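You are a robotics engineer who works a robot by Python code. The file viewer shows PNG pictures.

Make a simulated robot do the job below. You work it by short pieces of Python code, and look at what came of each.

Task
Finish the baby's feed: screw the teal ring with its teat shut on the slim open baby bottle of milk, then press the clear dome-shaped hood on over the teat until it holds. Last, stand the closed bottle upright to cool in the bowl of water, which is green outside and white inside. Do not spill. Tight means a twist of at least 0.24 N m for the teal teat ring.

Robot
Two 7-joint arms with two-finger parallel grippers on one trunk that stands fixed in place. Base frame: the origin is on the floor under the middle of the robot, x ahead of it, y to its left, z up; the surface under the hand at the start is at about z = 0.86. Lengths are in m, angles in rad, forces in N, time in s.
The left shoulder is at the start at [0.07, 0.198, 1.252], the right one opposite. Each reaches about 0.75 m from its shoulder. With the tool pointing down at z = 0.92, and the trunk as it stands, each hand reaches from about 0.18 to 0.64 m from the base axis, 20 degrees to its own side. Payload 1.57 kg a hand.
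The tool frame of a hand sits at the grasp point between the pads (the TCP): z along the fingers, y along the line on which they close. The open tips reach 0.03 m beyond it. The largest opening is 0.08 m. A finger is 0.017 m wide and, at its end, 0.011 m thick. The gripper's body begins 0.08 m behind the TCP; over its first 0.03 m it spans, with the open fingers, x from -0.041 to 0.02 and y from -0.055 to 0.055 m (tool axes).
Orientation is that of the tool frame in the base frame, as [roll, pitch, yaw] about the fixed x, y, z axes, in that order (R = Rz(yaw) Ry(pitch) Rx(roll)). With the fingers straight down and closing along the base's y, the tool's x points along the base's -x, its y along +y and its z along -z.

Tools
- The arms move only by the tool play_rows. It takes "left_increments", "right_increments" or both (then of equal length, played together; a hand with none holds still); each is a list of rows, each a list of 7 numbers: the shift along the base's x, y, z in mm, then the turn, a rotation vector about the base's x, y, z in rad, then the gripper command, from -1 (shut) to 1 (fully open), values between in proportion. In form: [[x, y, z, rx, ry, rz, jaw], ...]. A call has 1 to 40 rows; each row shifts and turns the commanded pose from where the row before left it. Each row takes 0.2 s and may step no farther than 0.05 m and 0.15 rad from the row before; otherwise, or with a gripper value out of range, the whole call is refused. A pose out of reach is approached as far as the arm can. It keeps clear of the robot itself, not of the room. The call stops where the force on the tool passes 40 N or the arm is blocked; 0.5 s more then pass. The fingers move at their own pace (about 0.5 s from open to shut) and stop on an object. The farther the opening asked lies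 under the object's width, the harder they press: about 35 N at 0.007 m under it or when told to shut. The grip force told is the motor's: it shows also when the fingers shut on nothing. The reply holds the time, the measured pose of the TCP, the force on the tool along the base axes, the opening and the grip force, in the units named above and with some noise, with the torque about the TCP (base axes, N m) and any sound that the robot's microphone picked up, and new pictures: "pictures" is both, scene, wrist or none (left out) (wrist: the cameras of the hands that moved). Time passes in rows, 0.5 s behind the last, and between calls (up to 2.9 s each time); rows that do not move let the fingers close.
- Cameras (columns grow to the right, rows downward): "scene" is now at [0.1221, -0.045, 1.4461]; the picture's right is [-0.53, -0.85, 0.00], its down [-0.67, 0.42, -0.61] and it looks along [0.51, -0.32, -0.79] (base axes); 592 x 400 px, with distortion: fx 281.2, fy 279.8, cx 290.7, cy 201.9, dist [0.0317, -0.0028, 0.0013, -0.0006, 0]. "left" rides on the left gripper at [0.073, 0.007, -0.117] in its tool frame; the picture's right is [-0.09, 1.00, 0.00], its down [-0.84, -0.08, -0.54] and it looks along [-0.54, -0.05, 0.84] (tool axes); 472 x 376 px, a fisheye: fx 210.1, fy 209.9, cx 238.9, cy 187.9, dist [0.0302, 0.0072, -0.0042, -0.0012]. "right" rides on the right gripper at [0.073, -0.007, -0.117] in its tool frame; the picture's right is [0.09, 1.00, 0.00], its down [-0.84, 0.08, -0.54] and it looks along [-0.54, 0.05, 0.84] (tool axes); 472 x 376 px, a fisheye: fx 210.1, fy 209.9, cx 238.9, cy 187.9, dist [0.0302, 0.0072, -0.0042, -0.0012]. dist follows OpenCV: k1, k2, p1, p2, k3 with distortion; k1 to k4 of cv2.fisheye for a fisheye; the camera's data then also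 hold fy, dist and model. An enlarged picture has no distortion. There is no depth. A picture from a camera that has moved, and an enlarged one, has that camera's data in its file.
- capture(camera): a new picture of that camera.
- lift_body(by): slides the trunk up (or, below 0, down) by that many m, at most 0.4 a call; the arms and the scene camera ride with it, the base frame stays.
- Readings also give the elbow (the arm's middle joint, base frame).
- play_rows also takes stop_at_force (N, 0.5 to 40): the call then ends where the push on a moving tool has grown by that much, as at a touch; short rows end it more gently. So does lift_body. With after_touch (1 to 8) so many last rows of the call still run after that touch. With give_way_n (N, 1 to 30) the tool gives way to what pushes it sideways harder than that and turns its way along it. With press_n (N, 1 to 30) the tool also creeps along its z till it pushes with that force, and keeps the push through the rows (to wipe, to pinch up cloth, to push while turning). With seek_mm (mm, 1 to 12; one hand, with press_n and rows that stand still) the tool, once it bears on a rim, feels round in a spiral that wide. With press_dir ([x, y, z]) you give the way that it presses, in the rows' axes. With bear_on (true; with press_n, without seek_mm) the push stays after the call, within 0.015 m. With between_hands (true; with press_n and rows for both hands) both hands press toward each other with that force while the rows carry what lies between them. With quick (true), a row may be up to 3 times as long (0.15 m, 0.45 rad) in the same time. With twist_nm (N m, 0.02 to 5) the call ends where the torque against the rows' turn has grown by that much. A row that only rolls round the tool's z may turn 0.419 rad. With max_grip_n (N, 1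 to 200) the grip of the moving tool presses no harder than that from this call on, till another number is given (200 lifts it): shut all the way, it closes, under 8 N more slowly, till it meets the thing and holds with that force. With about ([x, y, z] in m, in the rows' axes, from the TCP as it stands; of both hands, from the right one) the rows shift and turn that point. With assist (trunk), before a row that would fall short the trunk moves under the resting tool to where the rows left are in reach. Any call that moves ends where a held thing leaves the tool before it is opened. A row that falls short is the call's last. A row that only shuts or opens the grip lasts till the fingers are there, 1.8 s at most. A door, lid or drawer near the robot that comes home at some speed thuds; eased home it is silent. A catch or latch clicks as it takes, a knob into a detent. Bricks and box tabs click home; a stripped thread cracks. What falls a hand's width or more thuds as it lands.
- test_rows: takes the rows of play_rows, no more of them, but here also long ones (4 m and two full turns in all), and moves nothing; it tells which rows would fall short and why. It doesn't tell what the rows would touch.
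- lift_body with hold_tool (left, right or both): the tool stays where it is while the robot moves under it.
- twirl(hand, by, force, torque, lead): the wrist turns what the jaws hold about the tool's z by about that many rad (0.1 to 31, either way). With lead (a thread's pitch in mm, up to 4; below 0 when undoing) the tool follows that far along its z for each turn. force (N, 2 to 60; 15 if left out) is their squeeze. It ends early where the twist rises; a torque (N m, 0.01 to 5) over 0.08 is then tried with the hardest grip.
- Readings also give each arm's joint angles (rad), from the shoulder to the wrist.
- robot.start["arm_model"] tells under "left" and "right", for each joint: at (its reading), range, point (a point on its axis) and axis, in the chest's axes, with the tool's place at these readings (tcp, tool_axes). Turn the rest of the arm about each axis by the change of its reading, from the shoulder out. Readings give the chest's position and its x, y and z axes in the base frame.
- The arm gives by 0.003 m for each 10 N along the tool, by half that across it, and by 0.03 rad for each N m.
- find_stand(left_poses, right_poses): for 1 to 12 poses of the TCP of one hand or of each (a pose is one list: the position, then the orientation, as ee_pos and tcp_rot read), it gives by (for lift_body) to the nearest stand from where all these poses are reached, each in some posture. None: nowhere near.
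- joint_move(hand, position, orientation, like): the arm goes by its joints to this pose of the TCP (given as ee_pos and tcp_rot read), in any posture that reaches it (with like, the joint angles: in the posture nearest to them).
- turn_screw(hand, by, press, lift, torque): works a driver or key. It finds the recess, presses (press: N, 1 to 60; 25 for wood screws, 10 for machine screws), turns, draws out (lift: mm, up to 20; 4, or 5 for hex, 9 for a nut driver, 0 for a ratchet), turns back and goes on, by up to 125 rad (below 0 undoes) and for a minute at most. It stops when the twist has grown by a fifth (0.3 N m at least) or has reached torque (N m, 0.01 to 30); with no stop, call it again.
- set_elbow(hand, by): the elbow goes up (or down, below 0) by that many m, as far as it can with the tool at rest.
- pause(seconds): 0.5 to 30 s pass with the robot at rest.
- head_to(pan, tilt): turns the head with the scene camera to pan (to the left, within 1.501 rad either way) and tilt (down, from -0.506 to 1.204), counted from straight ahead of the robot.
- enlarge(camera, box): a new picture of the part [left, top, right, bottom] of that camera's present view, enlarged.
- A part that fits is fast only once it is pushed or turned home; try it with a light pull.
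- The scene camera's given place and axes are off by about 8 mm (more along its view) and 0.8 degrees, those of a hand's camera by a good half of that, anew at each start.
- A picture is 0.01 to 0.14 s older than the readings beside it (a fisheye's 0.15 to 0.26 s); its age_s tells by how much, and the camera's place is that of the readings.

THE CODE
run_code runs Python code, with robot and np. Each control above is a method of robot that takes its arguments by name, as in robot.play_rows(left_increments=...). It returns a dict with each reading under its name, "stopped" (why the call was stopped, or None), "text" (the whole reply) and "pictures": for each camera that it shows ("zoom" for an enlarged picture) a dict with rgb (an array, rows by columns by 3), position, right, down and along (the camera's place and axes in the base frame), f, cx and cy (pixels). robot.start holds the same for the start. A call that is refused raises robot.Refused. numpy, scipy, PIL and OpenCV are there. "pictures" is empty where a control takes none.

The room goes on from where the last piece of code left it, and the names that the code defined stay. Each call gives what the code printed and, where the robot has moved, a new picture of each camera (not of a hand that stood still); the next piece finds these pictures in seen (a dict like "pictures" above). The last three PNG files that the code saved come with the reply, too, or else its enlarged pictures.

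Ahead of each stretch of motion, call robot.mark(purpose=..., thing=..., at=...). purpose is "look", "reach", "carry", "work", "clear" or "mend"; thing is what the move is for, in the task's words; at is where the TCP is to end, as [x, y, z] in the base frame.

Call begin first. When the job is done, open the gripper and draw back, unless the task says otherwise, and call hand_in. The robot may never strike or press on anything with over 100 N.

Request:
begin()

```text
The code runs in /workdir/runs/start0.
t: 0.0
left_ee_pos: [0.4511, -0.0086, 1.1372]
left_tcp_rot: [3.139, -0.002, 3.141]
left_ft_force: [-0.1, 0.4, -0.3]
left_moment: [-0.04, 0.03, -0.01]
left_gripper_width: 0.0796
left_gripper_force: 0.1
left_joint angles: [1.878, 0.326, -1.585, 1.674, 1.868, -1.623, 1.353]
left_elbow: [0.303, 0.2516, 1.3241]
right_ee_pos: [0.3763, -0.3895, 1.1754]
right_tcp_rot: [3.139, -0.001, -3.141]
right_ft_force: [-0.4, -0.7, -0.4]
right_moment: [-0.01, 0.01, -0.02]
right_gripper_width: 0.0799
right_gripper_force: 0.0
right_joint angles: [0.065, 2.318, -0.265, 1.635, -0.826, 1.396, 3.009]
right_elbow: [0.086, -0.3905, 1.4156]
trunk travel left (down, up): [-0.825, 0.115]
chest position: [0.0037, -0.0025, 1.2513]
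chest axes: [[1.0, -0.0002, -0.0024], [0.0002, 1.0, 0.0012], [0.0024, -0.0012, 1.0]]
head pan, tilt: [-0.56, 0.916]
at 0 s; pictures: scene, right, left
```

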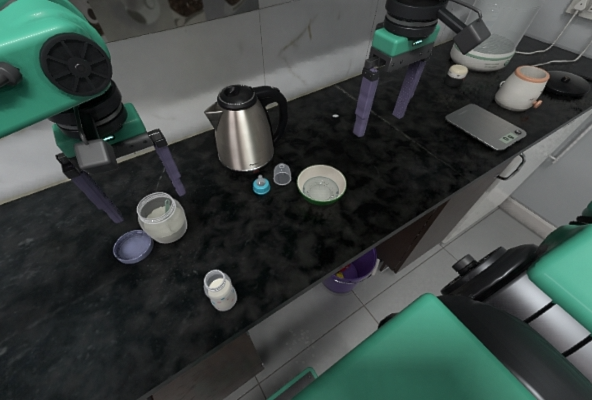

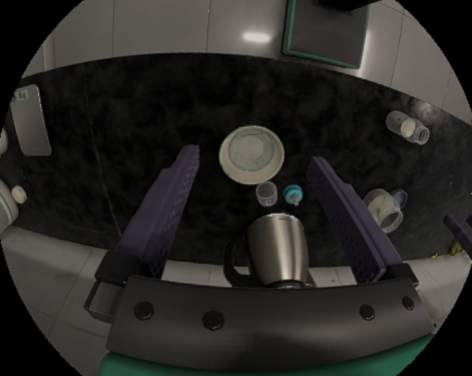

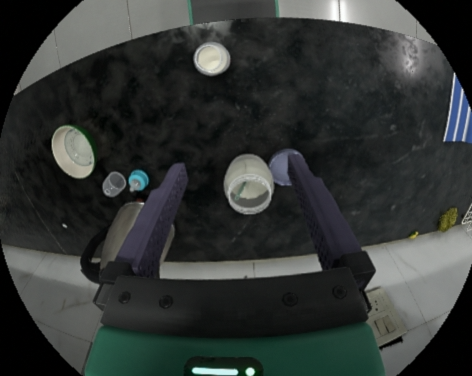

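```python
print(robot.start.keys())
for k,v in robot.start['pictures'].items():
    print(k,{a:b for a,b in v.items() if a!='rgb'})
print(robot.start['arm_model'])
from PIL import Image
Z={}
Z['s1']=robot.enlarge(camera='scene',box=[235,150,355,220])['pictures']['zoom']
Z['s2']=robot.enlarge(camera='scene',box=[185,255,255,325])['pictures']['zoom']
Z['s3']=robot.enlarge(camera='scene',box=[243,155,303,205])['pictures']['zoom']
for k in Z: print(k,Z[k]['rgb'].shape,{a:b for a,b in Z[k].items() if a!='rgb'})
```

```text
dict_keys(['stopped', 'text', 't', 'left_ee_pos', 'left_tcp_rot', 'left_ft_force', 'left_moment', 'left_gripper_width', 'left_gripper_force', 'left_joint angles', 'left_elbow', 'right_ee_pos', 'right_tcp_rot', 'right_ft_force', 'right_moment', 'right_gripper_width', 'right_gripper_force', 'right_joint angles', 'right_elbow', 'trunk travel left (down, up)', 'chest position', 'chest axes', 'head pan, tilt', 'pictures', 'arm_model'])
scene {'position': array([ 0.1221, -0.045 ,  1.4461]), 'right': array([-5.320e-01, -8.467e-01,  2.000e-04]), 'down': array([-0.6731,  0.4227, -0.6069]), 'along': array([ 0.5138, -0.323 , -0.7948]), 'f': 281.2, 'cx': 290.7, 'cy': 201.9, 'fy': 279.8, 'dist': array([ 0.0317, -0.0028,  0.0013, -0.0006,  0.    ]), 'model': 'radial', 'age_s': 0.022}
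right {'position': array([ 0.3023, -0.3968,  1.292 ]), 'right': array([-0.0921,  0.9958,  0.0014]), 'down': array([0.8372, 0.0766, 0.5416]), 'along': array([ 0.5391,  0.0511, -0.8407]), 'f': 210.1, 'cx': 238.9, 'cy': 187.9, 'fy': 209.9, 'dist': array([ 0.0302,  0.0072, -0.0042, -0.0012]), 'model': 'fisheye', 'age_s': 0.163}
left {'position': array([ 0.3776, -0.0021,  1.2537]), 'right': array([9.070e-02, 9.958e-01, 4.000e-04]), 'down': array([ 0.8369, -0.0764,  0.542 ]), 'along': array([ 0.5398, -0.0488, -0.8403]), 'f': 210.1, 'cx': 238.9, 'cy': 187.9, 'fy': 209.9, 'dist': array([ 0.0302,  0.0072, -0.0042, -0.0012]), 'model': 'fisheye', 'age_s': 0.186}
{'left': {'at': [1.87763, 0.32725, -1.58546, 1.67395, 1.8675, -1.62351, 1.35263], 'range': [[-1.15192, 2.96706], [-0.40143, 2.56563], [-2.56563, 2.56563], [0.03491, 2.51327], [-2.86234, 2.86234], [-2.00713, 2.00713], [-3.00197, 3.00197]], 'point': [[0.067, 0.1351, 0.0003], [0.067, 0.1999, 0.0002], [0.1346, 0.224, 0.0218], [0.301, 0.254, 0.0745], [0.3466, 0.1712, 0.0877], [0.4445, -0.0054, 0.0985], [0.4447, -0.0054, 0.0436]], 'axis': [[0.0, -1.0, 0.0012], [-0.3043, 0.0012, 0.9526], [-0.902, -0.3218, -0.2878], [0.2998, 0.0126, -0.9539], [-0.2161, 0.9748, -0.055], [-0.9763, -0.2166, -0.0032], [-0.0036, 0.0016, 1.0]], 'slides': [False, False, False, False, False, False, False], 'tcp': [0.4453, -0.0057, -0.1114], 'tool_axes': [[-1.0, -0.0001, -0.0036], [-0.0001, 1.0, -0.0016], [0.0036, -0.0016, -1.0]]}, 'right': {'at': [0.0651, 2.31762, -0.26546, 1.63468, -0.82519, 1.39626, 3.00807], 'range': [[-1.15192, 2.96706], [-0.40143, 2.56563], [-2.56563, 2.56563], [0.03491, 2.51327], [-2.86234, 2.86234], [-2.00713, 2.00713], [-3.00197, 3.00197]], 'point': [[0.067, -0.132, 0.0006], [0.067, -0.1968, 0.0007], [0.0636, -0.2517, 0.0516], [0.0827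, -0.3849, 0.1667], [0.1723, -0.4175, 0.1698], [0.3693, -0.3861, 0.1369], [0.3695, -0.3861, 0.0819]], 'axis': [[0.0, -1.0, 0.0012], [-0.9977, -0.0001, -0.0675], [-0.0458, -0.733, 0.6786], [0.214, 0.6564, 0.7235], [0.9767, -0.1312, -0.1698], [0.133, 0.9911, -0.0009], [0.0037, -0.0014, -1.0]], 'slides': [False, False, False, False, False, False, False], 'tcp': [0.3701, -0.3864, -0.0731], 'tool_axes': [[-1.0, 0.0, -0.0037], [0.0, 1.0, -0.0014], [0.0037, -0.0014, -1.0]]}}
s1 (399, 592, 3) {'position': array([ 0.1221, -0.045 ,  1.4461]), 'right': array([-5.320e-01, -8.467e-01,  2.000e-04]), 'down': array([-0.6731,  0.4227, -0.6069]), 'along': array([ 0.5138, -0.323 , -0.7948]), 'f': 1389.8, 'cx': 274.6, 'cy': 283.4, 'age_s': 0.022}
s2 (399, 592, 3) {'position': array([ 0.1221, -0.045 ,  1.4461]), 'right': array([-5.320e-01, -8.467e-01,  2.000e-04]), 'down': array([-0.6731,  0.4227, -0.6069]), 'along': array([ 0.5138, -0.323 , -0.7948]), 'f': 1608.8, 'cx': 697.4, 'cy': -303.2, 'age_s': 0.022}
s3 (399, 592, 3) {'position': array([ 0.1221, -0.045 ,  1.4461]), 'right': array([-5.320e-01, -8.467e-01,  2.000e-04]), 'down': array([-0.6731,  0.4227, -0.6069]), 'along': array([ 0.5138, -0.323 , -0.7948]), 'f': 2234.6, 'cx': 436.5, 'cy': 374.3, 'age_s': 0.022}
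at 0 s; pictures: 002_zoom.png, 003_zoom.png, 004_zoom.png
```

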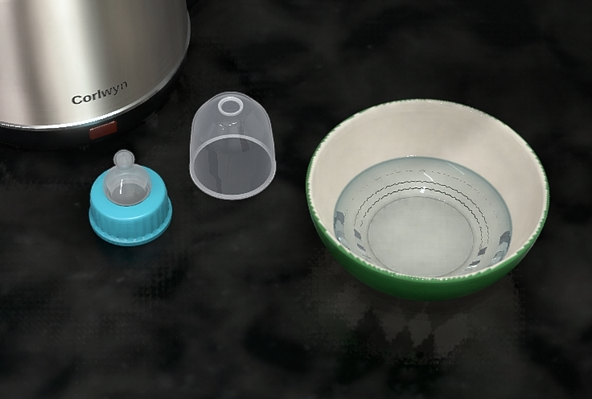

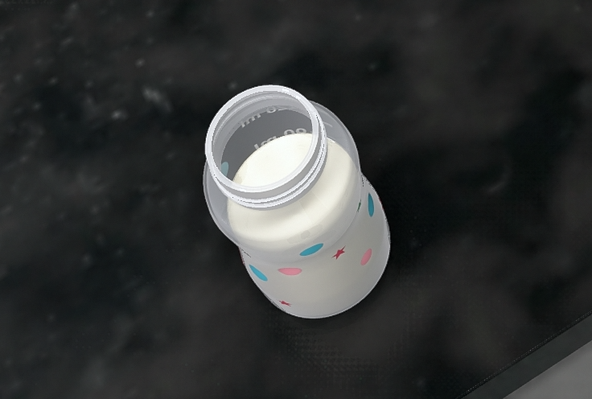

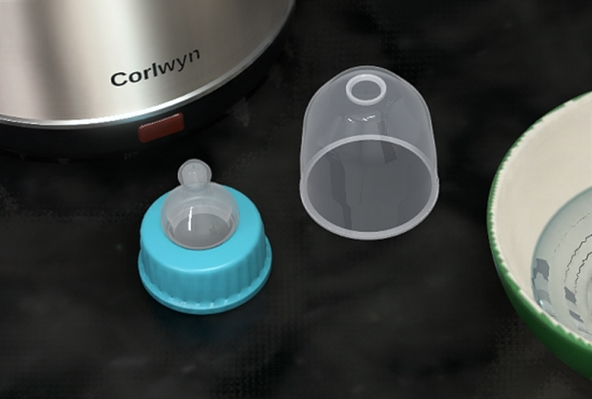

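```python
Z['l1']=robot.enlarge(camera='left',box=[182,33,242,83])['pictures']['zoom']
Z['r1']=robot.enlarge(camera='right',box=[248,172,313,217])['pictures']['zoom']
Z['r2']=robot.enlarge(camera='right',box=[375,103,440,153])['pictures']['zoom']
for k in ['l1','r1','r2']: print(k,Z[k]['rgb'].shape,{a:b for a,b in Z[k].items() if a!='rgb'})
```

```text
l1 (472, 472, 3) {'position': array([ 0.3776, -0.0021,  1.2537]), 'right': array([9.070e-02, 9.958e-01, 4.000e-04]), 'down': array([ 0.8369, -0.0764,  0.542 ]), 'along': array([ 0.5398, -0.0488, -0.8403]), 'f': 1269.8, 'cx': 437.0, 'cy': 1158.7, 'age_s': 0.186}
r1 (472, 472, 3) {'position': array([ 0.3023, -0.3968,  1.292 ]), 'right': array([-0.0921,  0.9958,  0.0014]), 'down': array([0.8372, 0.0766, 0.5416]), 'along': array([ 0.5391,  0.0511, -0.8407]), 'f': 1451.2, 'cx': -63.3, 'cy': 187.8, 'age_s': 0.163}
r2 (472, 472, 3) {'position': array([ 0.3023, -0.3968,  1.292 ]), 'right': array([-0.0921,  0.9958,  0.0014]), 'down': array([0.8372, 0.0766, 0.5416]), 'along': array([ 0.5391,  0.0511, -0.8407]), 'f': 669.8, 'cx': -503.3, 'cy': 506.6, 'age_s': 0.163}
at 0 s; pictures: 005_zoom.png, 006_zoom.png, 007_zoom.png
```

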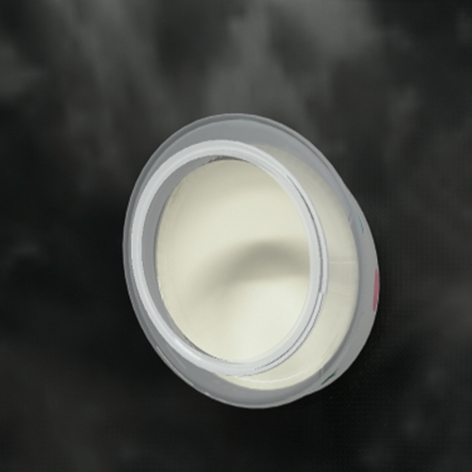

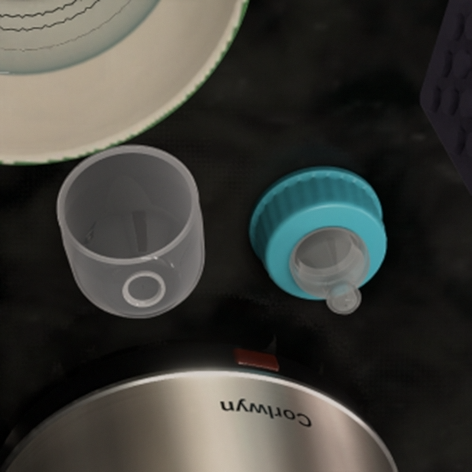

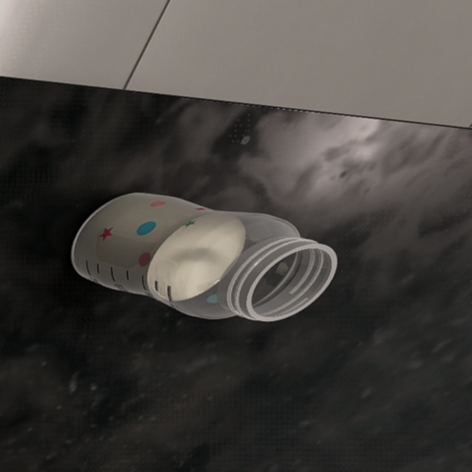

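```python
Z['l2']=robot.enlarge(camera='left',box=[95,158,160,208])['pictures']['zoom']
Z['r3']=robot.enlarge(camera='right',box=[207,118,297,190])['pictures']['zoom']
Z['l3']=robot.enlarge(camera='left',box=[35,115,125,190])['pictures']['zoom']
for k in ['l2','r3','l3']: print(k,Z[k]['rgb'].shape,{a:b for a,b in Z[k].items() if a!='rgb'})
```

```text
l2 (472, 472, 3) {'position': array([ 0.3776, -0.0021,  1.2537]), 'right': array([9.070e-02, 9.958e-01, 4.000e-04]), 'down': array([ 0.8369, -0.0764,  0.542 ]), 'along': array([ 0.5398, -0.0488, -0.8403]), 'f': 1140.1, 'cx': 919.4, 'cy': 267.8, 'age_s': 0.186}
r3 (472, 472, 3) {'position': array([ 0.3023, -0.3968,  1.292 ]), 'right': array([-0.0921,  0.9958,  0.0014]), 'down': array([0.8372, 0.0766, 0.5416]), 'along': array([ 0.5391,  0.0511, -0.8407]), 'f': 1045.3, 'cx': 165.5, 'cy': 415.2, 'age_s': 0.163}
l3 (472, 472, 3) {'position': array([ 0.3776, -0.0021,  1.2537]), 'right': array([9.070e-02, 9.958e-01, 4.000e-04]), 'down': array([ 0.8369, -0.0764,  0.542 ]), 'along': array([ 0.5398, -0.0488, -0.8403]), 'f': 544.2, 'cx': 796.0, 'cy': 374.4, 'age_s': 0.186}
at 0 s; pictures: 008_zoom.png, 009_zoom.png, 010_zoom.png
```

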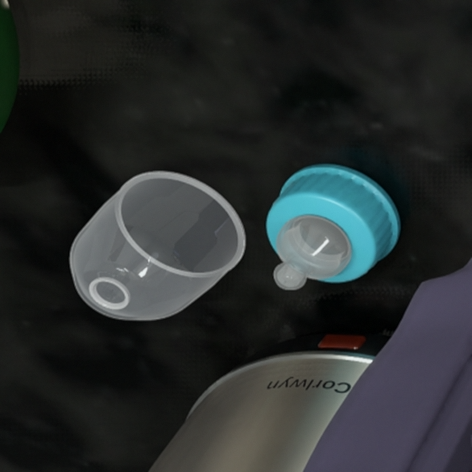

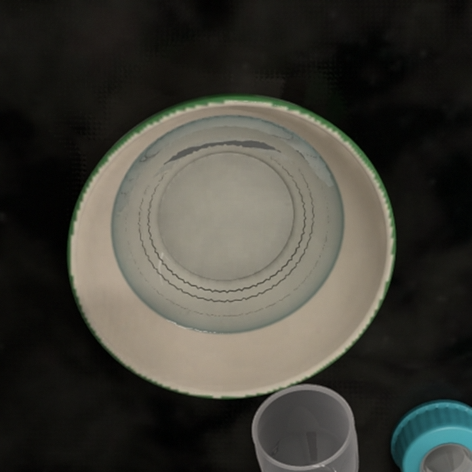

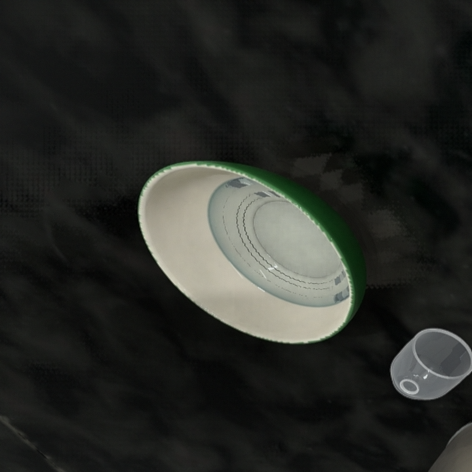

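```python
import cv2
from scipy.optimize import least_squares
from scipy.spatial.transform import Rotation as Rot
np.set_printoptions(precision=4,suppress=True)
def ray(c,u,v):
    if 'dist' in c and c.get('model') in('fisheye','radial'):
        K=np.array([[c['f'],0,c['cx']],[0,c['fy'],c['cy']],[0,0,1.]])
        p=np.array([[[u,v]]],float)
        q=(cv2.fisheye.undistortPoints(p,K,np.array(c['dist'],float)) if c['model']=='fisheye' else cv2.undistortPoints(p,K,np.array(c['dist'],float)))[0,0]
        x,y=q
    else:
        x=(u-c['cx'])/c['f']; y=(v-c['cy'])/c['f']
    d=x*np.array(c['right'])+y*np.array(c['down'])+np.array(c['along'])
    return np.array(c['position']),d/np.linalg.norm(d)
def proj(c,P):
    P=np.atleast_2d(P)-np.array(c['position'])
    X=np.stack([P@c['right'],P@c['down'],P@c['along']],1)
    if 'dist' in c and c.get('model') in('fisheye','radial'):
        K=np.array([[c['f'],0,c['cx']],[0,c['fy'],c['cy']],[0,0,1.]])
        if c['model']=='fisheye':
            return cv2.fisheye.projectPoints(X[None].astype(float),np.zeros(3),np.zeros(3),K,np.array(c['dist'],float))[0].reshape(-1,2)
        return cv2.projectPoints(X.astype(float),np.zeros(3),np.zeros(3),K,np.array(c['dist'],float))[0].reshape(-1,2)
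    return np.stack([c['cx']+c['f']*X[:,0]/X[:,2],c['cy']+c['f']*X[:,1]/X[:,2]],1)
def tri(obs):
    A=np.zeros((3,3));b=np.zeros(3);R=[ray(*o) for o in obs]
    for o,d in R:
        M=np.eye(3)-np.outer(d,d);A+=M;b+=M@o
    P=np.linalg.solve(A,b)
    return P,[round(1000*np.linalg.norm(np.cross(P-o,d)),1) for o,d in R]
def onz(c,u,v,z):
    o,d=ray(c,u,v);return o+d*(z-o[2])/d[2]
def circ(c,pts,z):
    P=np.array([onz(c,u,v,z)[:2] for u,v in pts])
    A=np.c_[2*P,np.ones(len(P))];s=np.linalg.lstsq(A,(P**2).sum(1),rcond=None)[0]
    r=np.sqrt(s[2]+s[0]**2+s[1]**2)
    return s[:2],round(r,4),round(1000*np.std(np.linalg.norm(P-s[:2],axis=1)),2)
print('teat tip',tri([(Z['s3'],195,174),(Z['r1'],343,298),(Z['l2'],290,276)]),tri([(Z['r1'],343,298),(Z['l2'],290,276)]))
print('hood top',tri([(Z['s3'],366,89),(Z['r1'],144,288),(Z['l2'],109,293)]),tri([(Z['r1'],144,288),(Z['l2'],109,293)]))
print('hood base',tri([(Z['s3'],370,187),(Z['r1'],128,204),(Z['l2'],180,224)]),tri([(Z['r1'],128,204),(Z['l2'],180,224)]))
print('mouth',tri([(Z['s2'],263,139),(Z['r2'],292,281),(Z['l1'],226,256)]),tri([(Z['r2'],292,281),(Z['l1'],226,256)]))
bowl_r=[(68,255),(80,200),(120,143),(170,110),(235,96),(300,107),(360,150),(395,235),(380,300),(340,358),(290,385),(225,398),(150,381),(95,335)]
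bowl_s=[(306,185),(320,146),(360,112),(418,98),(480,110),(530,146),(549,197),(535,243),(490,273),(430,284),(370,271),(322,233)]
bowl_l=[(138,210),(150,178),(192,162),(250,177),(310,216),(345,265),(352,305),(335,336),(295,344),(240,329),(180,290),(150,252)]
for z in (0.89,0.90,0.91,0.92,0.93):
    print(z,circ(Z['r3'],bowl_r,z),circ(Z['s1'],bowl_s,z),circ(Z['l3'],bowl_l,z))
```

```text
teat tip (array([ 0.5735, -0.2392,  0.9185]), [np.float64(2.2), np.float64(1.4), np.float64(2.9)]) (array([ 0.5732, -0.2402,  0.9199]), [np.float64(1.9), np.float64(1.9)])
hood top (array([ 0.5742, -0.304 ,  0.9206]), [np.float64(2.2), np.float64(1.7), np.float64(2.4)]) (array([ 0.5736, -0.3051,  0.9215]), [np.float64(1.7), np.float64(1.7)])
hood base (array([ 0.5733, -0.304 ,  0.8738]), [np.float64(2.5), np.float64(2.0), np.float64(2.8)]) (array([ 0.5727, -0.3052,  0.8749]), [np.float64(2.0), np.float64(2.0)])
mouth (array([ 0.3531, -0.035 ,  0.9827]), [np.float64(3.0), np.float64(6.8), np.float64(9.3)]) (array([ 0.3544, -0.0359,  0.9855]), [np.float64(7.9), np.float64(7.9)])
0.89 (array([ 0.4808, -0.3522]), np.float64(0.0678), np.float64(0.44)) (array([ 0.4932, -0.3744]), np.float64(0.065), np.float64(0.64)) (array([ 0.4829, -0.3958]), np.float64(0.0659), np.float64(0.67))
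0.9 (array([ 0.4764, -0.3533]), np.float64(0.0661), np.float64(0.43)) (array([ 0.4865, -0.3684]), np.float64(0.0638), np.float64(0.63)) (array([ 0.48 , -0.385]), np.float64(0.0641), np.float64(0.65))
0.91 (array([ 0.4719, -0.3544]), np.float64(0.0644), np.float64(0.42)) (array([ 0.4798, -0.3625]), np.float64(0.0626), np.float64(0.62)) (array([ 0.4771, -0.3742]), np.float64(0.0623), np.float64(0.63))
0.92 (array([ 0.4675, -0.3555]), np.float64(0.0628), np.float64(0.41)) (array([ 0.4731, -0.3566]), np.float64(0.0614), np.float64(0.6)) (array([ 0.4742, -0.3634]), np.float64(0.0605), np.float64(0.61))
0.93 (array([ 0.4631, -0.3566]), np.float64(0.0611), np.float64(0.4)) (array([ 0.4665, -0.3507]), np.float64(0.0603), np.float64(0.59)) (array([ 0.4713, -0.3525]), np.float64(0.0587), np.float64(0.6))
at 0 s; pictures: none, as the robot has not moved
```

```python
from PIL import ImageDraw
def show(c,name,box=None,s=2,circles=(),pts=(),grid=50,gamma=1.0):
    im=c['rgb']
    if gamma!=1: im=(255*(im/255.)**gamma).astype(np.uint8)
    if box is None: box=(0,0,im.shape[1],im.shape[0])
    I=Image.fromarray(im).crop(box); I=I.resize((int(I.width*s),int(I.height*s)),Image.BICUBIC)
    d=ImageDraw.Draw(I)
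    T=lambda p:((p[0]-box[0]+.5)*s-.5,(p[1]-box[1]+.5)*s-.5)
    if grid:
        for x in range((box[0]//grid+1)*grid,box[2],grid):
            d.text((T((x,0))[0]+2,0),str(x),fill=(255,255,0))
            for y in range((box[1]//grid+1)*grid,box[3],grid):
                a,b=T((x,y)); d.line([a-3,b,a+3,b],fill=(255,255,0)); d.line([a,b-3,a,b+3],fill=(255,255,0))
        for y in range((box[1]//grid+1)*grid,box[3],grid): d.text((0,T((0,y))[1]+2),str(y),fill=(255,255,0))
    th=np.linspace(0,2*np.pi,72,endpoint=False)
    for k,ci in enumerate(circles):
        x,y,z,r=ci[:4]
        q=proj(c,np.c_[x+r*np.cos(th),y+r*np.sin(th),np.full_like(th,z)])
        col=[(255,0,0),(0,255,0),(255,0,255),(255,160,0),(60,120,255)][k%5]
        for p in q:
            a,b=T(p); d.ellipse([a-1,b-1,a+1,b+1],fill=col)
    for p in pts:
        a,b=T(p); d.ellipse([a-2,b-2,a+2,b+2],outline=(255,0,0))
    if name: I.save(name)
    return I
show(Z['s2'],'a.png',(180,70,410,330),4,grid=20)
show(Z['r2'],'b.png',(60,170,350,340),4,grid=20,gamma=.7)
show(Z['l1'],'c.png',(105,100,395,420),3,grid=20)
```

```text
at 0 s; pictures: a.png, b.png, c.png
```

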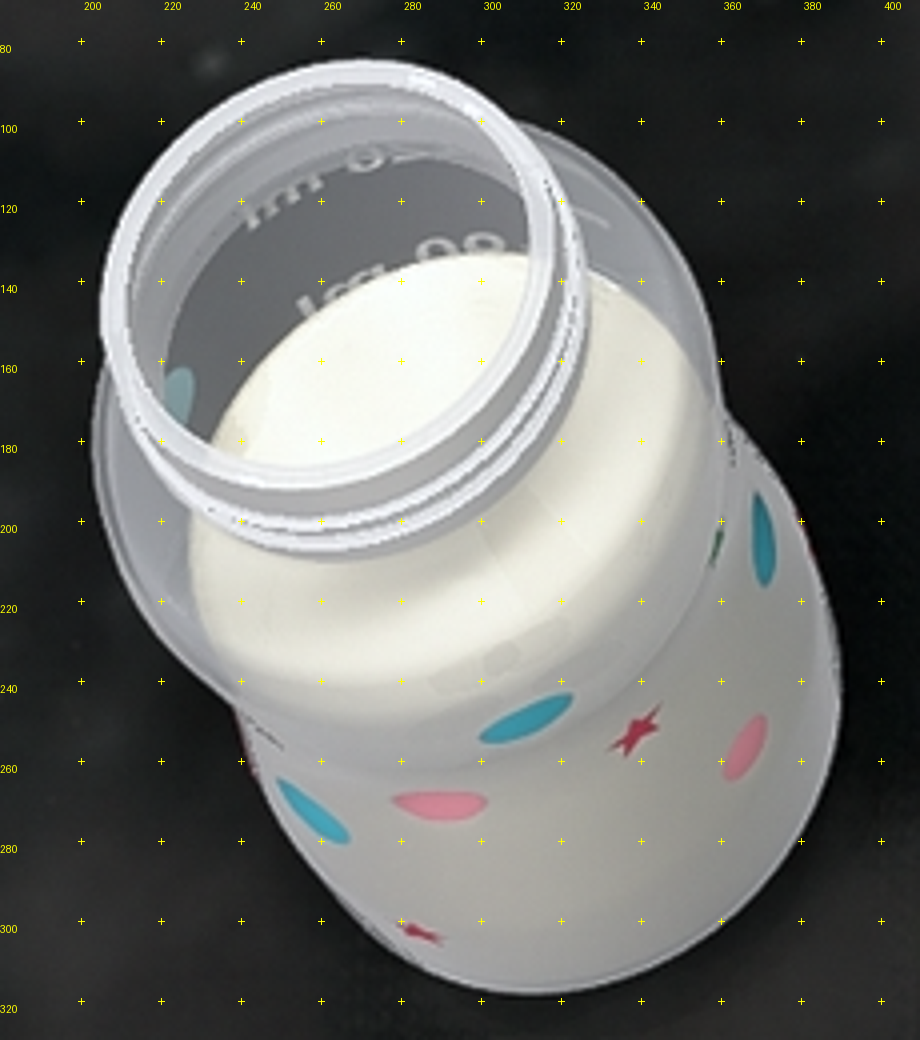

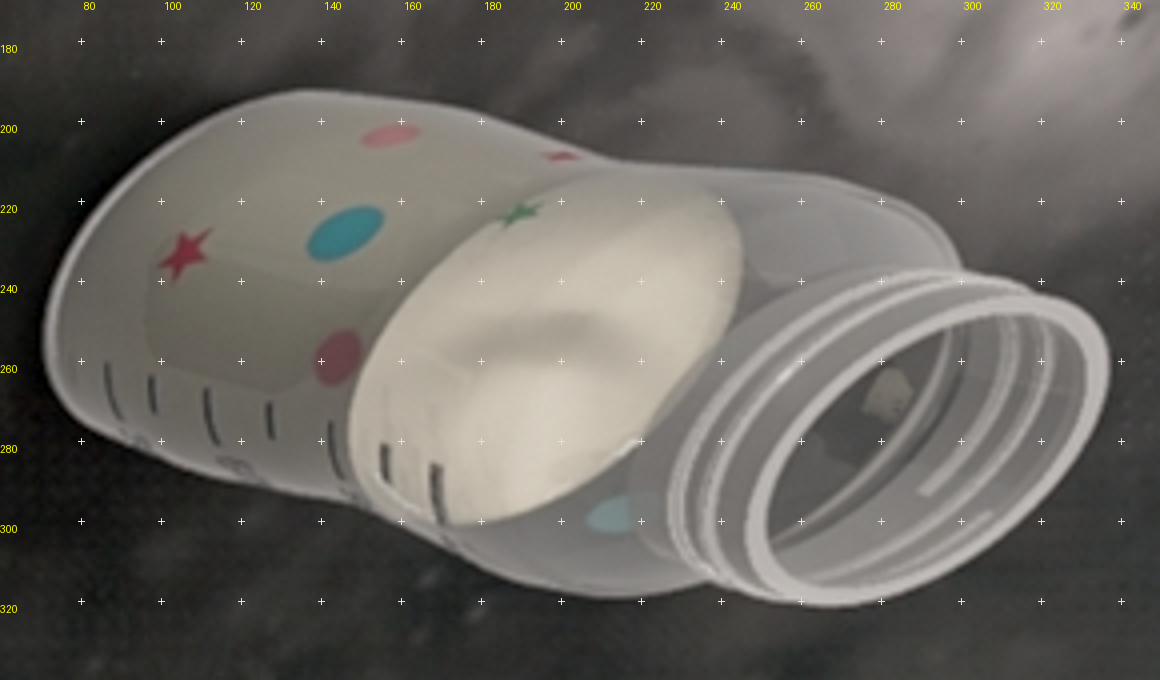

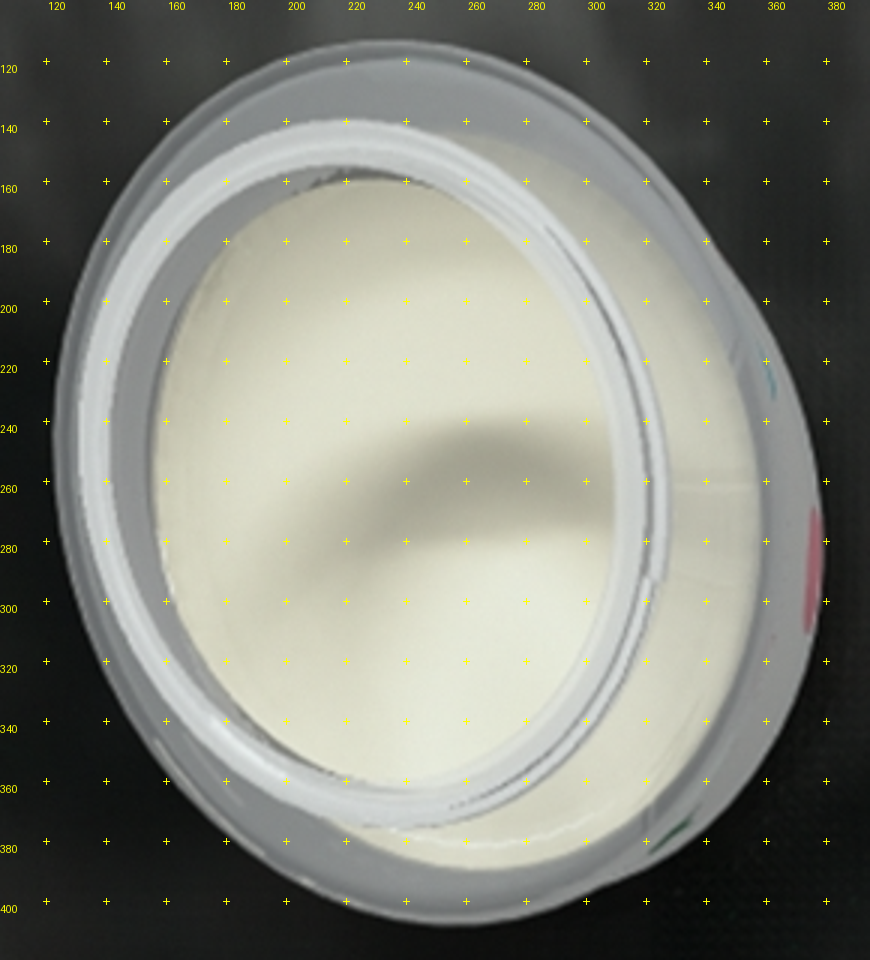

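```python
show(Z['s3'],'a.png',(120,50,460,330),3,grid=20)
show(Z['r1'],'b.png',(40,130,400,385),3,grid=20,gamma=.8)
show(Z['l2'],'c.png',(55,150,415,365),3,grid=20)
```

```text
at 0 s; pictures: a.png, b.png, c.png
```

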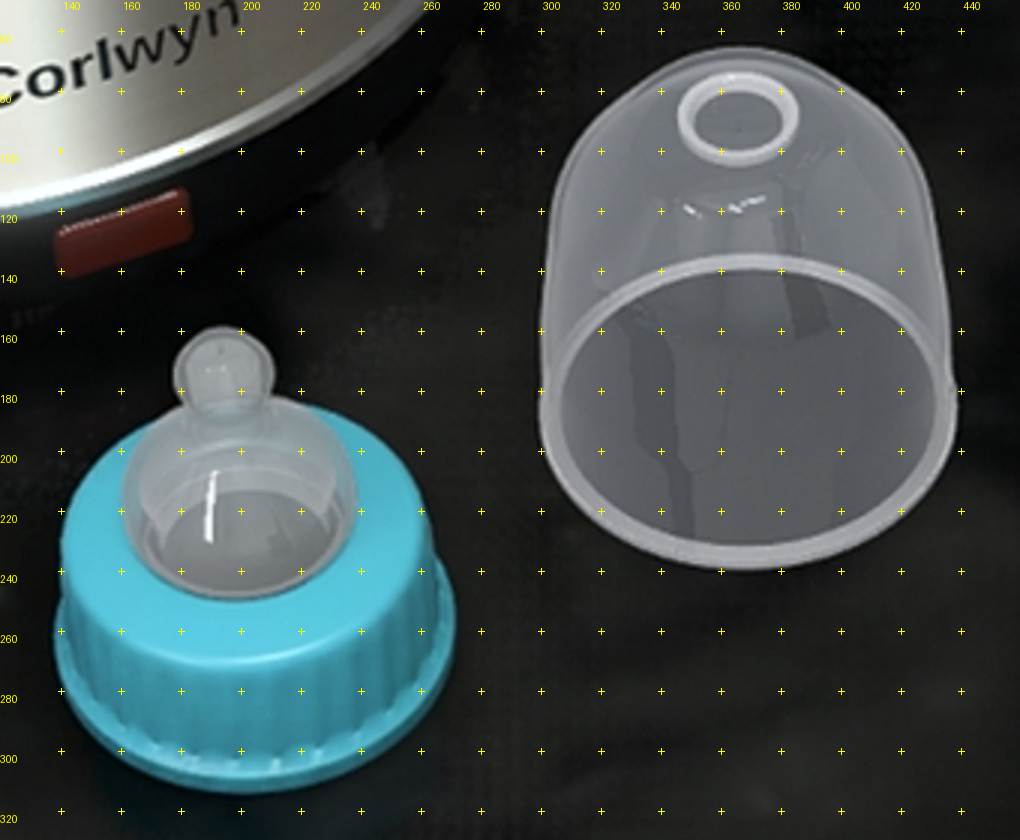

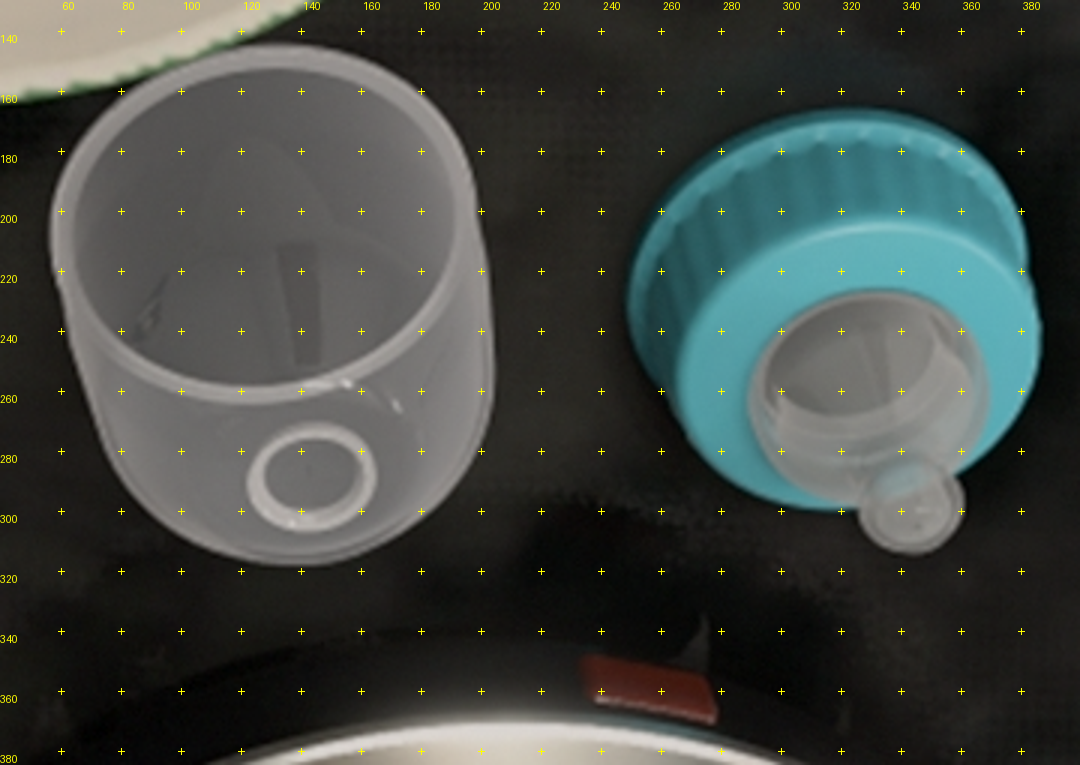

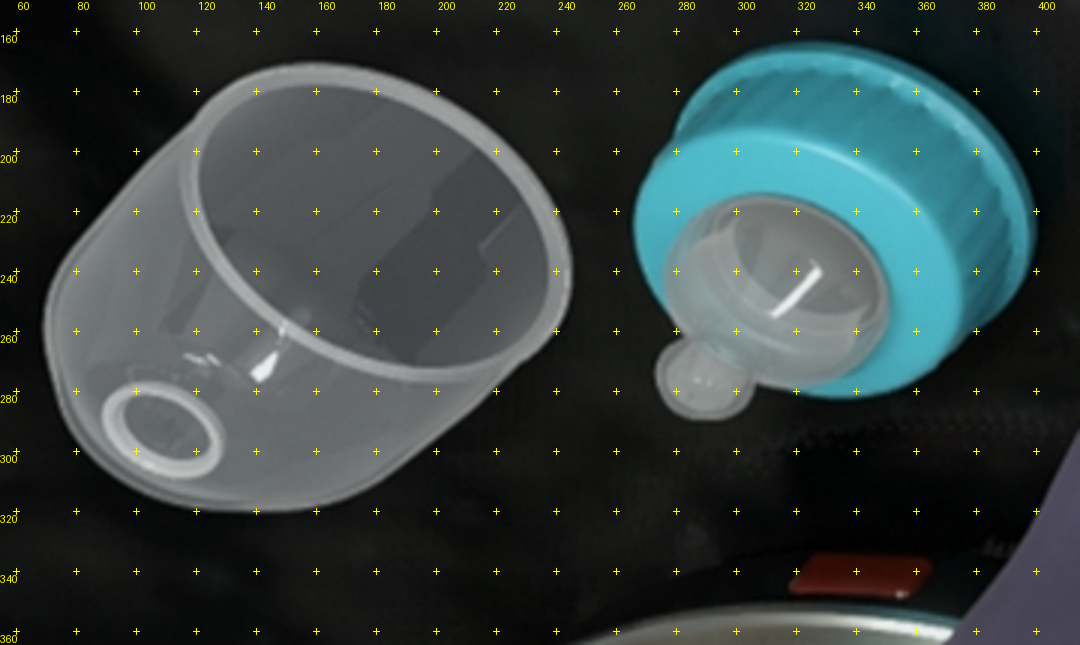

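```python
def zoom(key,cam,box):
    Z[key]=robot.enlarge(camera=cam,box=box)['pictures']['zoom']; return Z[key]
def sheet(keys,name,s=1.5,gamma=.75,grid=50):
    ims=[show(Z[k],None,s=s,gamma=gamma,grid=grid) for k in keys]
    W=sum(i.width for i in ims);H=max(i.height for i in ims)
    I=Image.new('RGB',(W,H));x=0
    for i in ims: I.paste(i,(x,0));x+=i.width
    I.save(name)
zoom('sj','scene',[95,165,205,270]);zoom('lj','left',[215,140,305,220]);
sheet(['sj','lj'],'a.png')
zoom('sf','scene',[325,85,425,145]);zoom('rj','right',[355,175,425,245])
sheet(['sf','rj'],'b.png')
zoom('sp','scene',[435,55,535,155]);zoom('rp','right',[0,75,70,215])
sheet(['sp','rp'],'c.png')
```

```text
at 0 s; pictures: a.png, b.png, c.png
```

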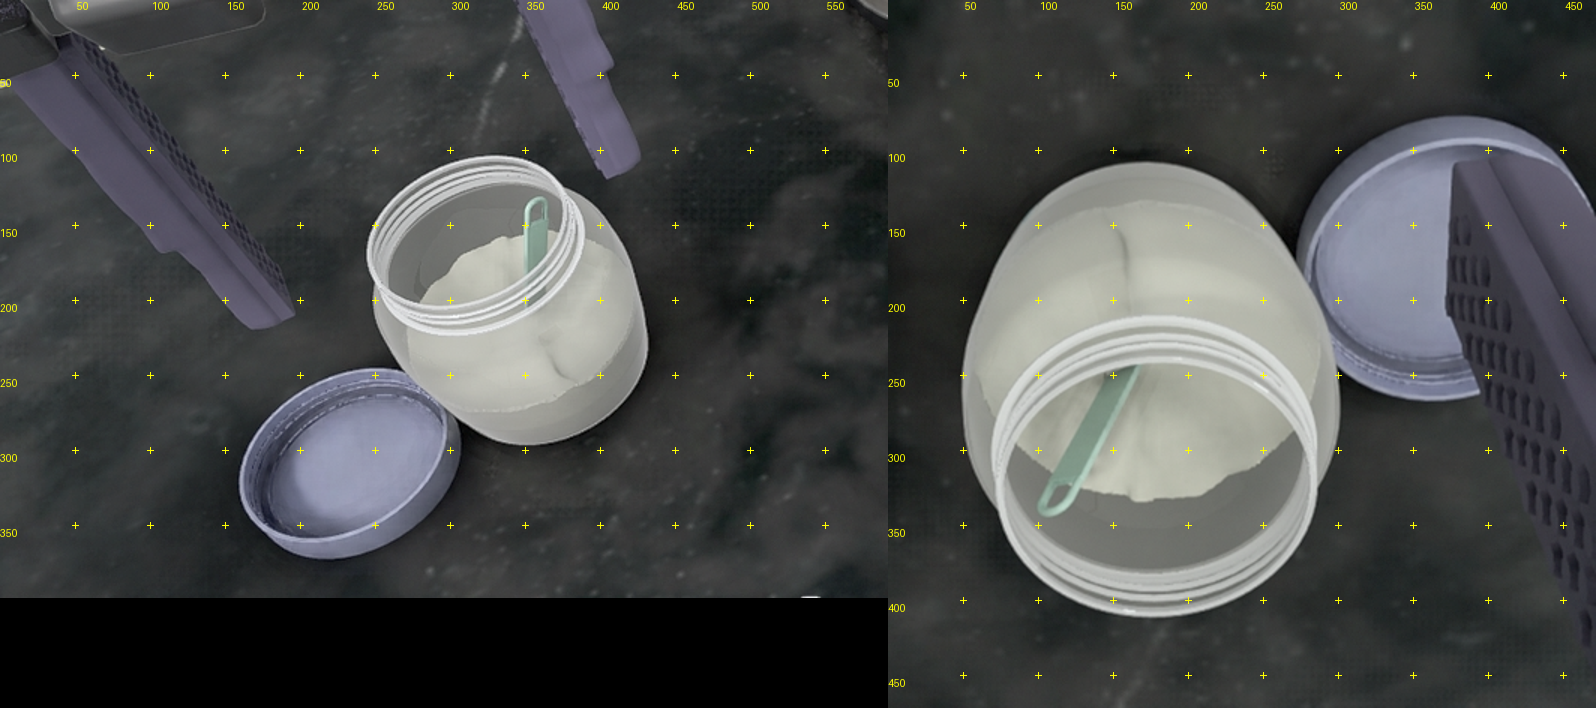

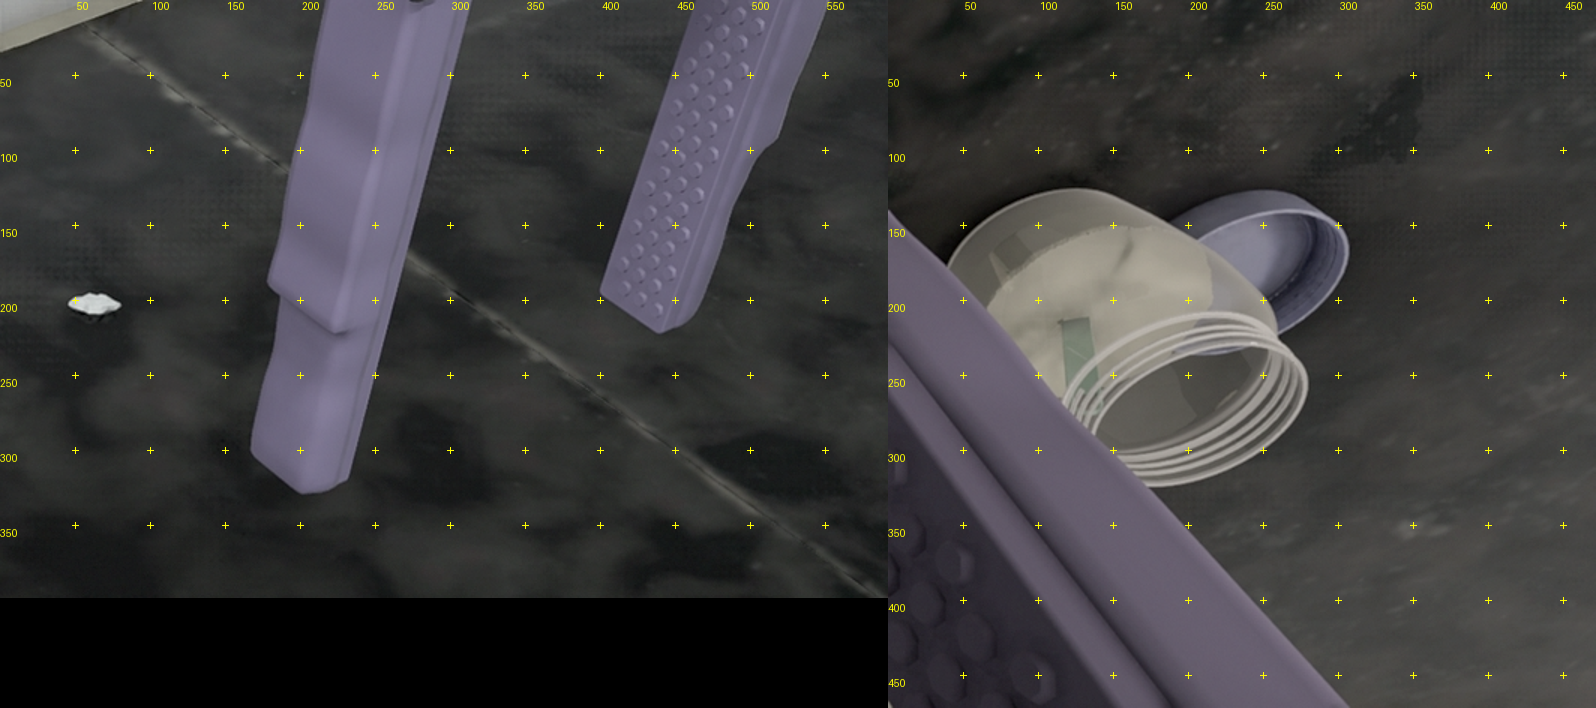

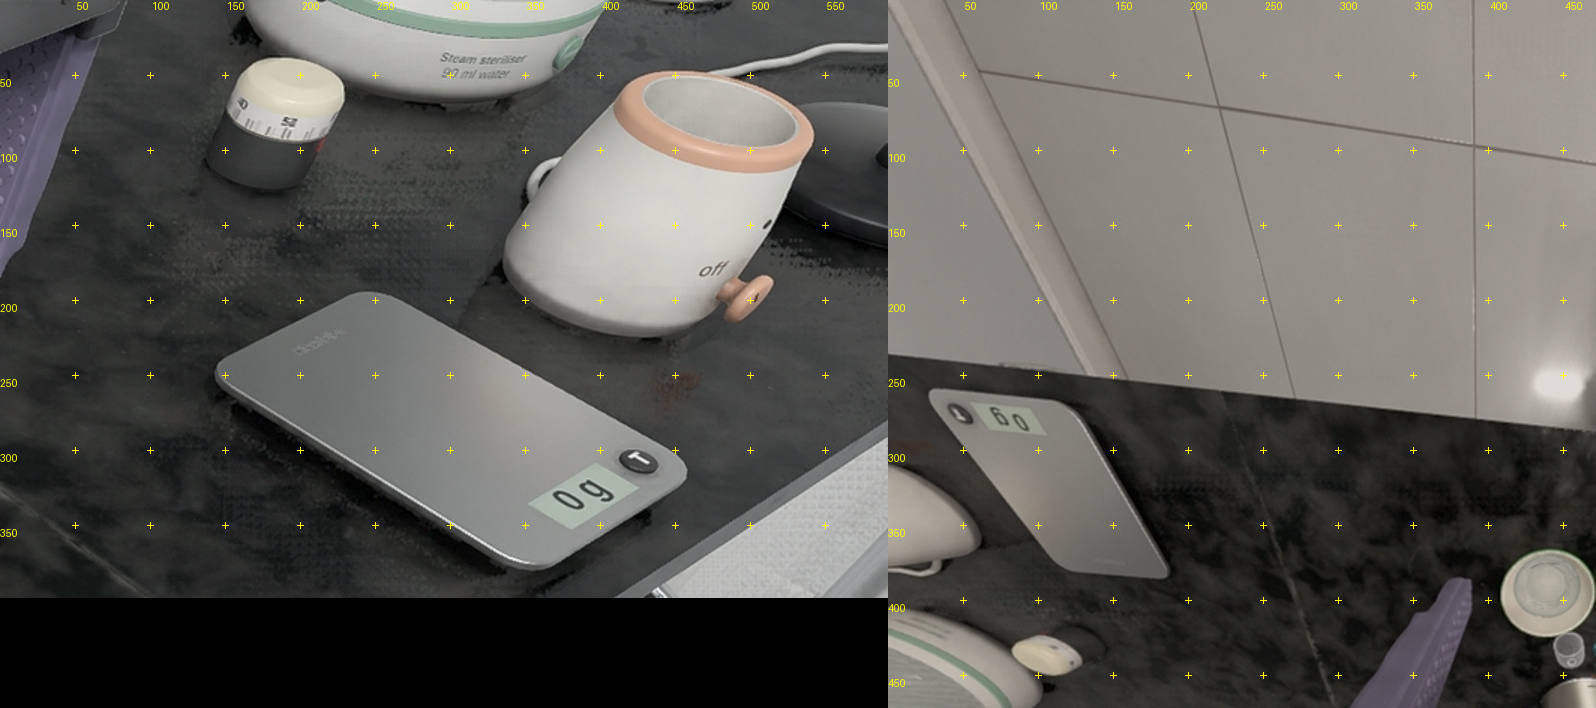

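```python
zoom('rf1','right',[165,135,215,185]);zoom('rf2','right',[295,145,345,195])
sheet(['rf1','rf2'],'a.png',gamma=.55)
zoom('lf1','left',[155,152,205,202]);zoom('lf2','left',[272,143,322,193])
sheet(['lf1','lf2'],'b.png',gamma=.6)
zoom('sf1','scene',[95,190,140,230]);zoom('sf2','scene',[160,165,205,205])
sheet(['sf1','sf2'],'c.png',gamma=.6)
S0=robot.start
def RT(r,h): return Rot.from_euler('xyz',r[h+'_tcp_rot']).as_matrix(),np.array(r[h+'_ee_pos'])
for h,keys in (('right',['rf1','rf2','sf']),('left',['lf1','lf2','sf1','sf2'])):
    R,p=RT(S0,h)
    P=np.array([[sx*.0085,sy*.04,.03] for sy in(-1,1) for sx in (1,-1)])@R.T+p
    for k in keys: print(k,proj(Z[k],P).round(0).tolist())
```

```text
rf1 [[230.0, 179.0], [238.0, 347.0], [1113.0, 254.0], [1073.0, 414.0]]
rf2 [[-869.0, 104.0], [-861.0, 263.0], [-31.0, 175.0], [-69.0, 327.0]]
sf [[464.0, 220.0], [421.0, 190.0], [256.0, 314.0], [215.0, 281.0]]
lf1 [[309.0, 97.0], [349.0, 257.0], [1194.0, 23.0], [1186.0, 192.0]]
lf2 [[-719.0, 177.0], [-679.0, 338.0], [167.0, 104.0], [158.0, 272.0]]
sf1 [[924.0, 46.0], [889.0, -25.0], [389.0, 273.0], [362.0, 193.0]]
sf2 [[289.0, 295.0], [253.0, 224.0], [-242.0, 520.0], [-269.0, 440.0]]
at 0 s; pictures: a.png, b.png, c.png
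```

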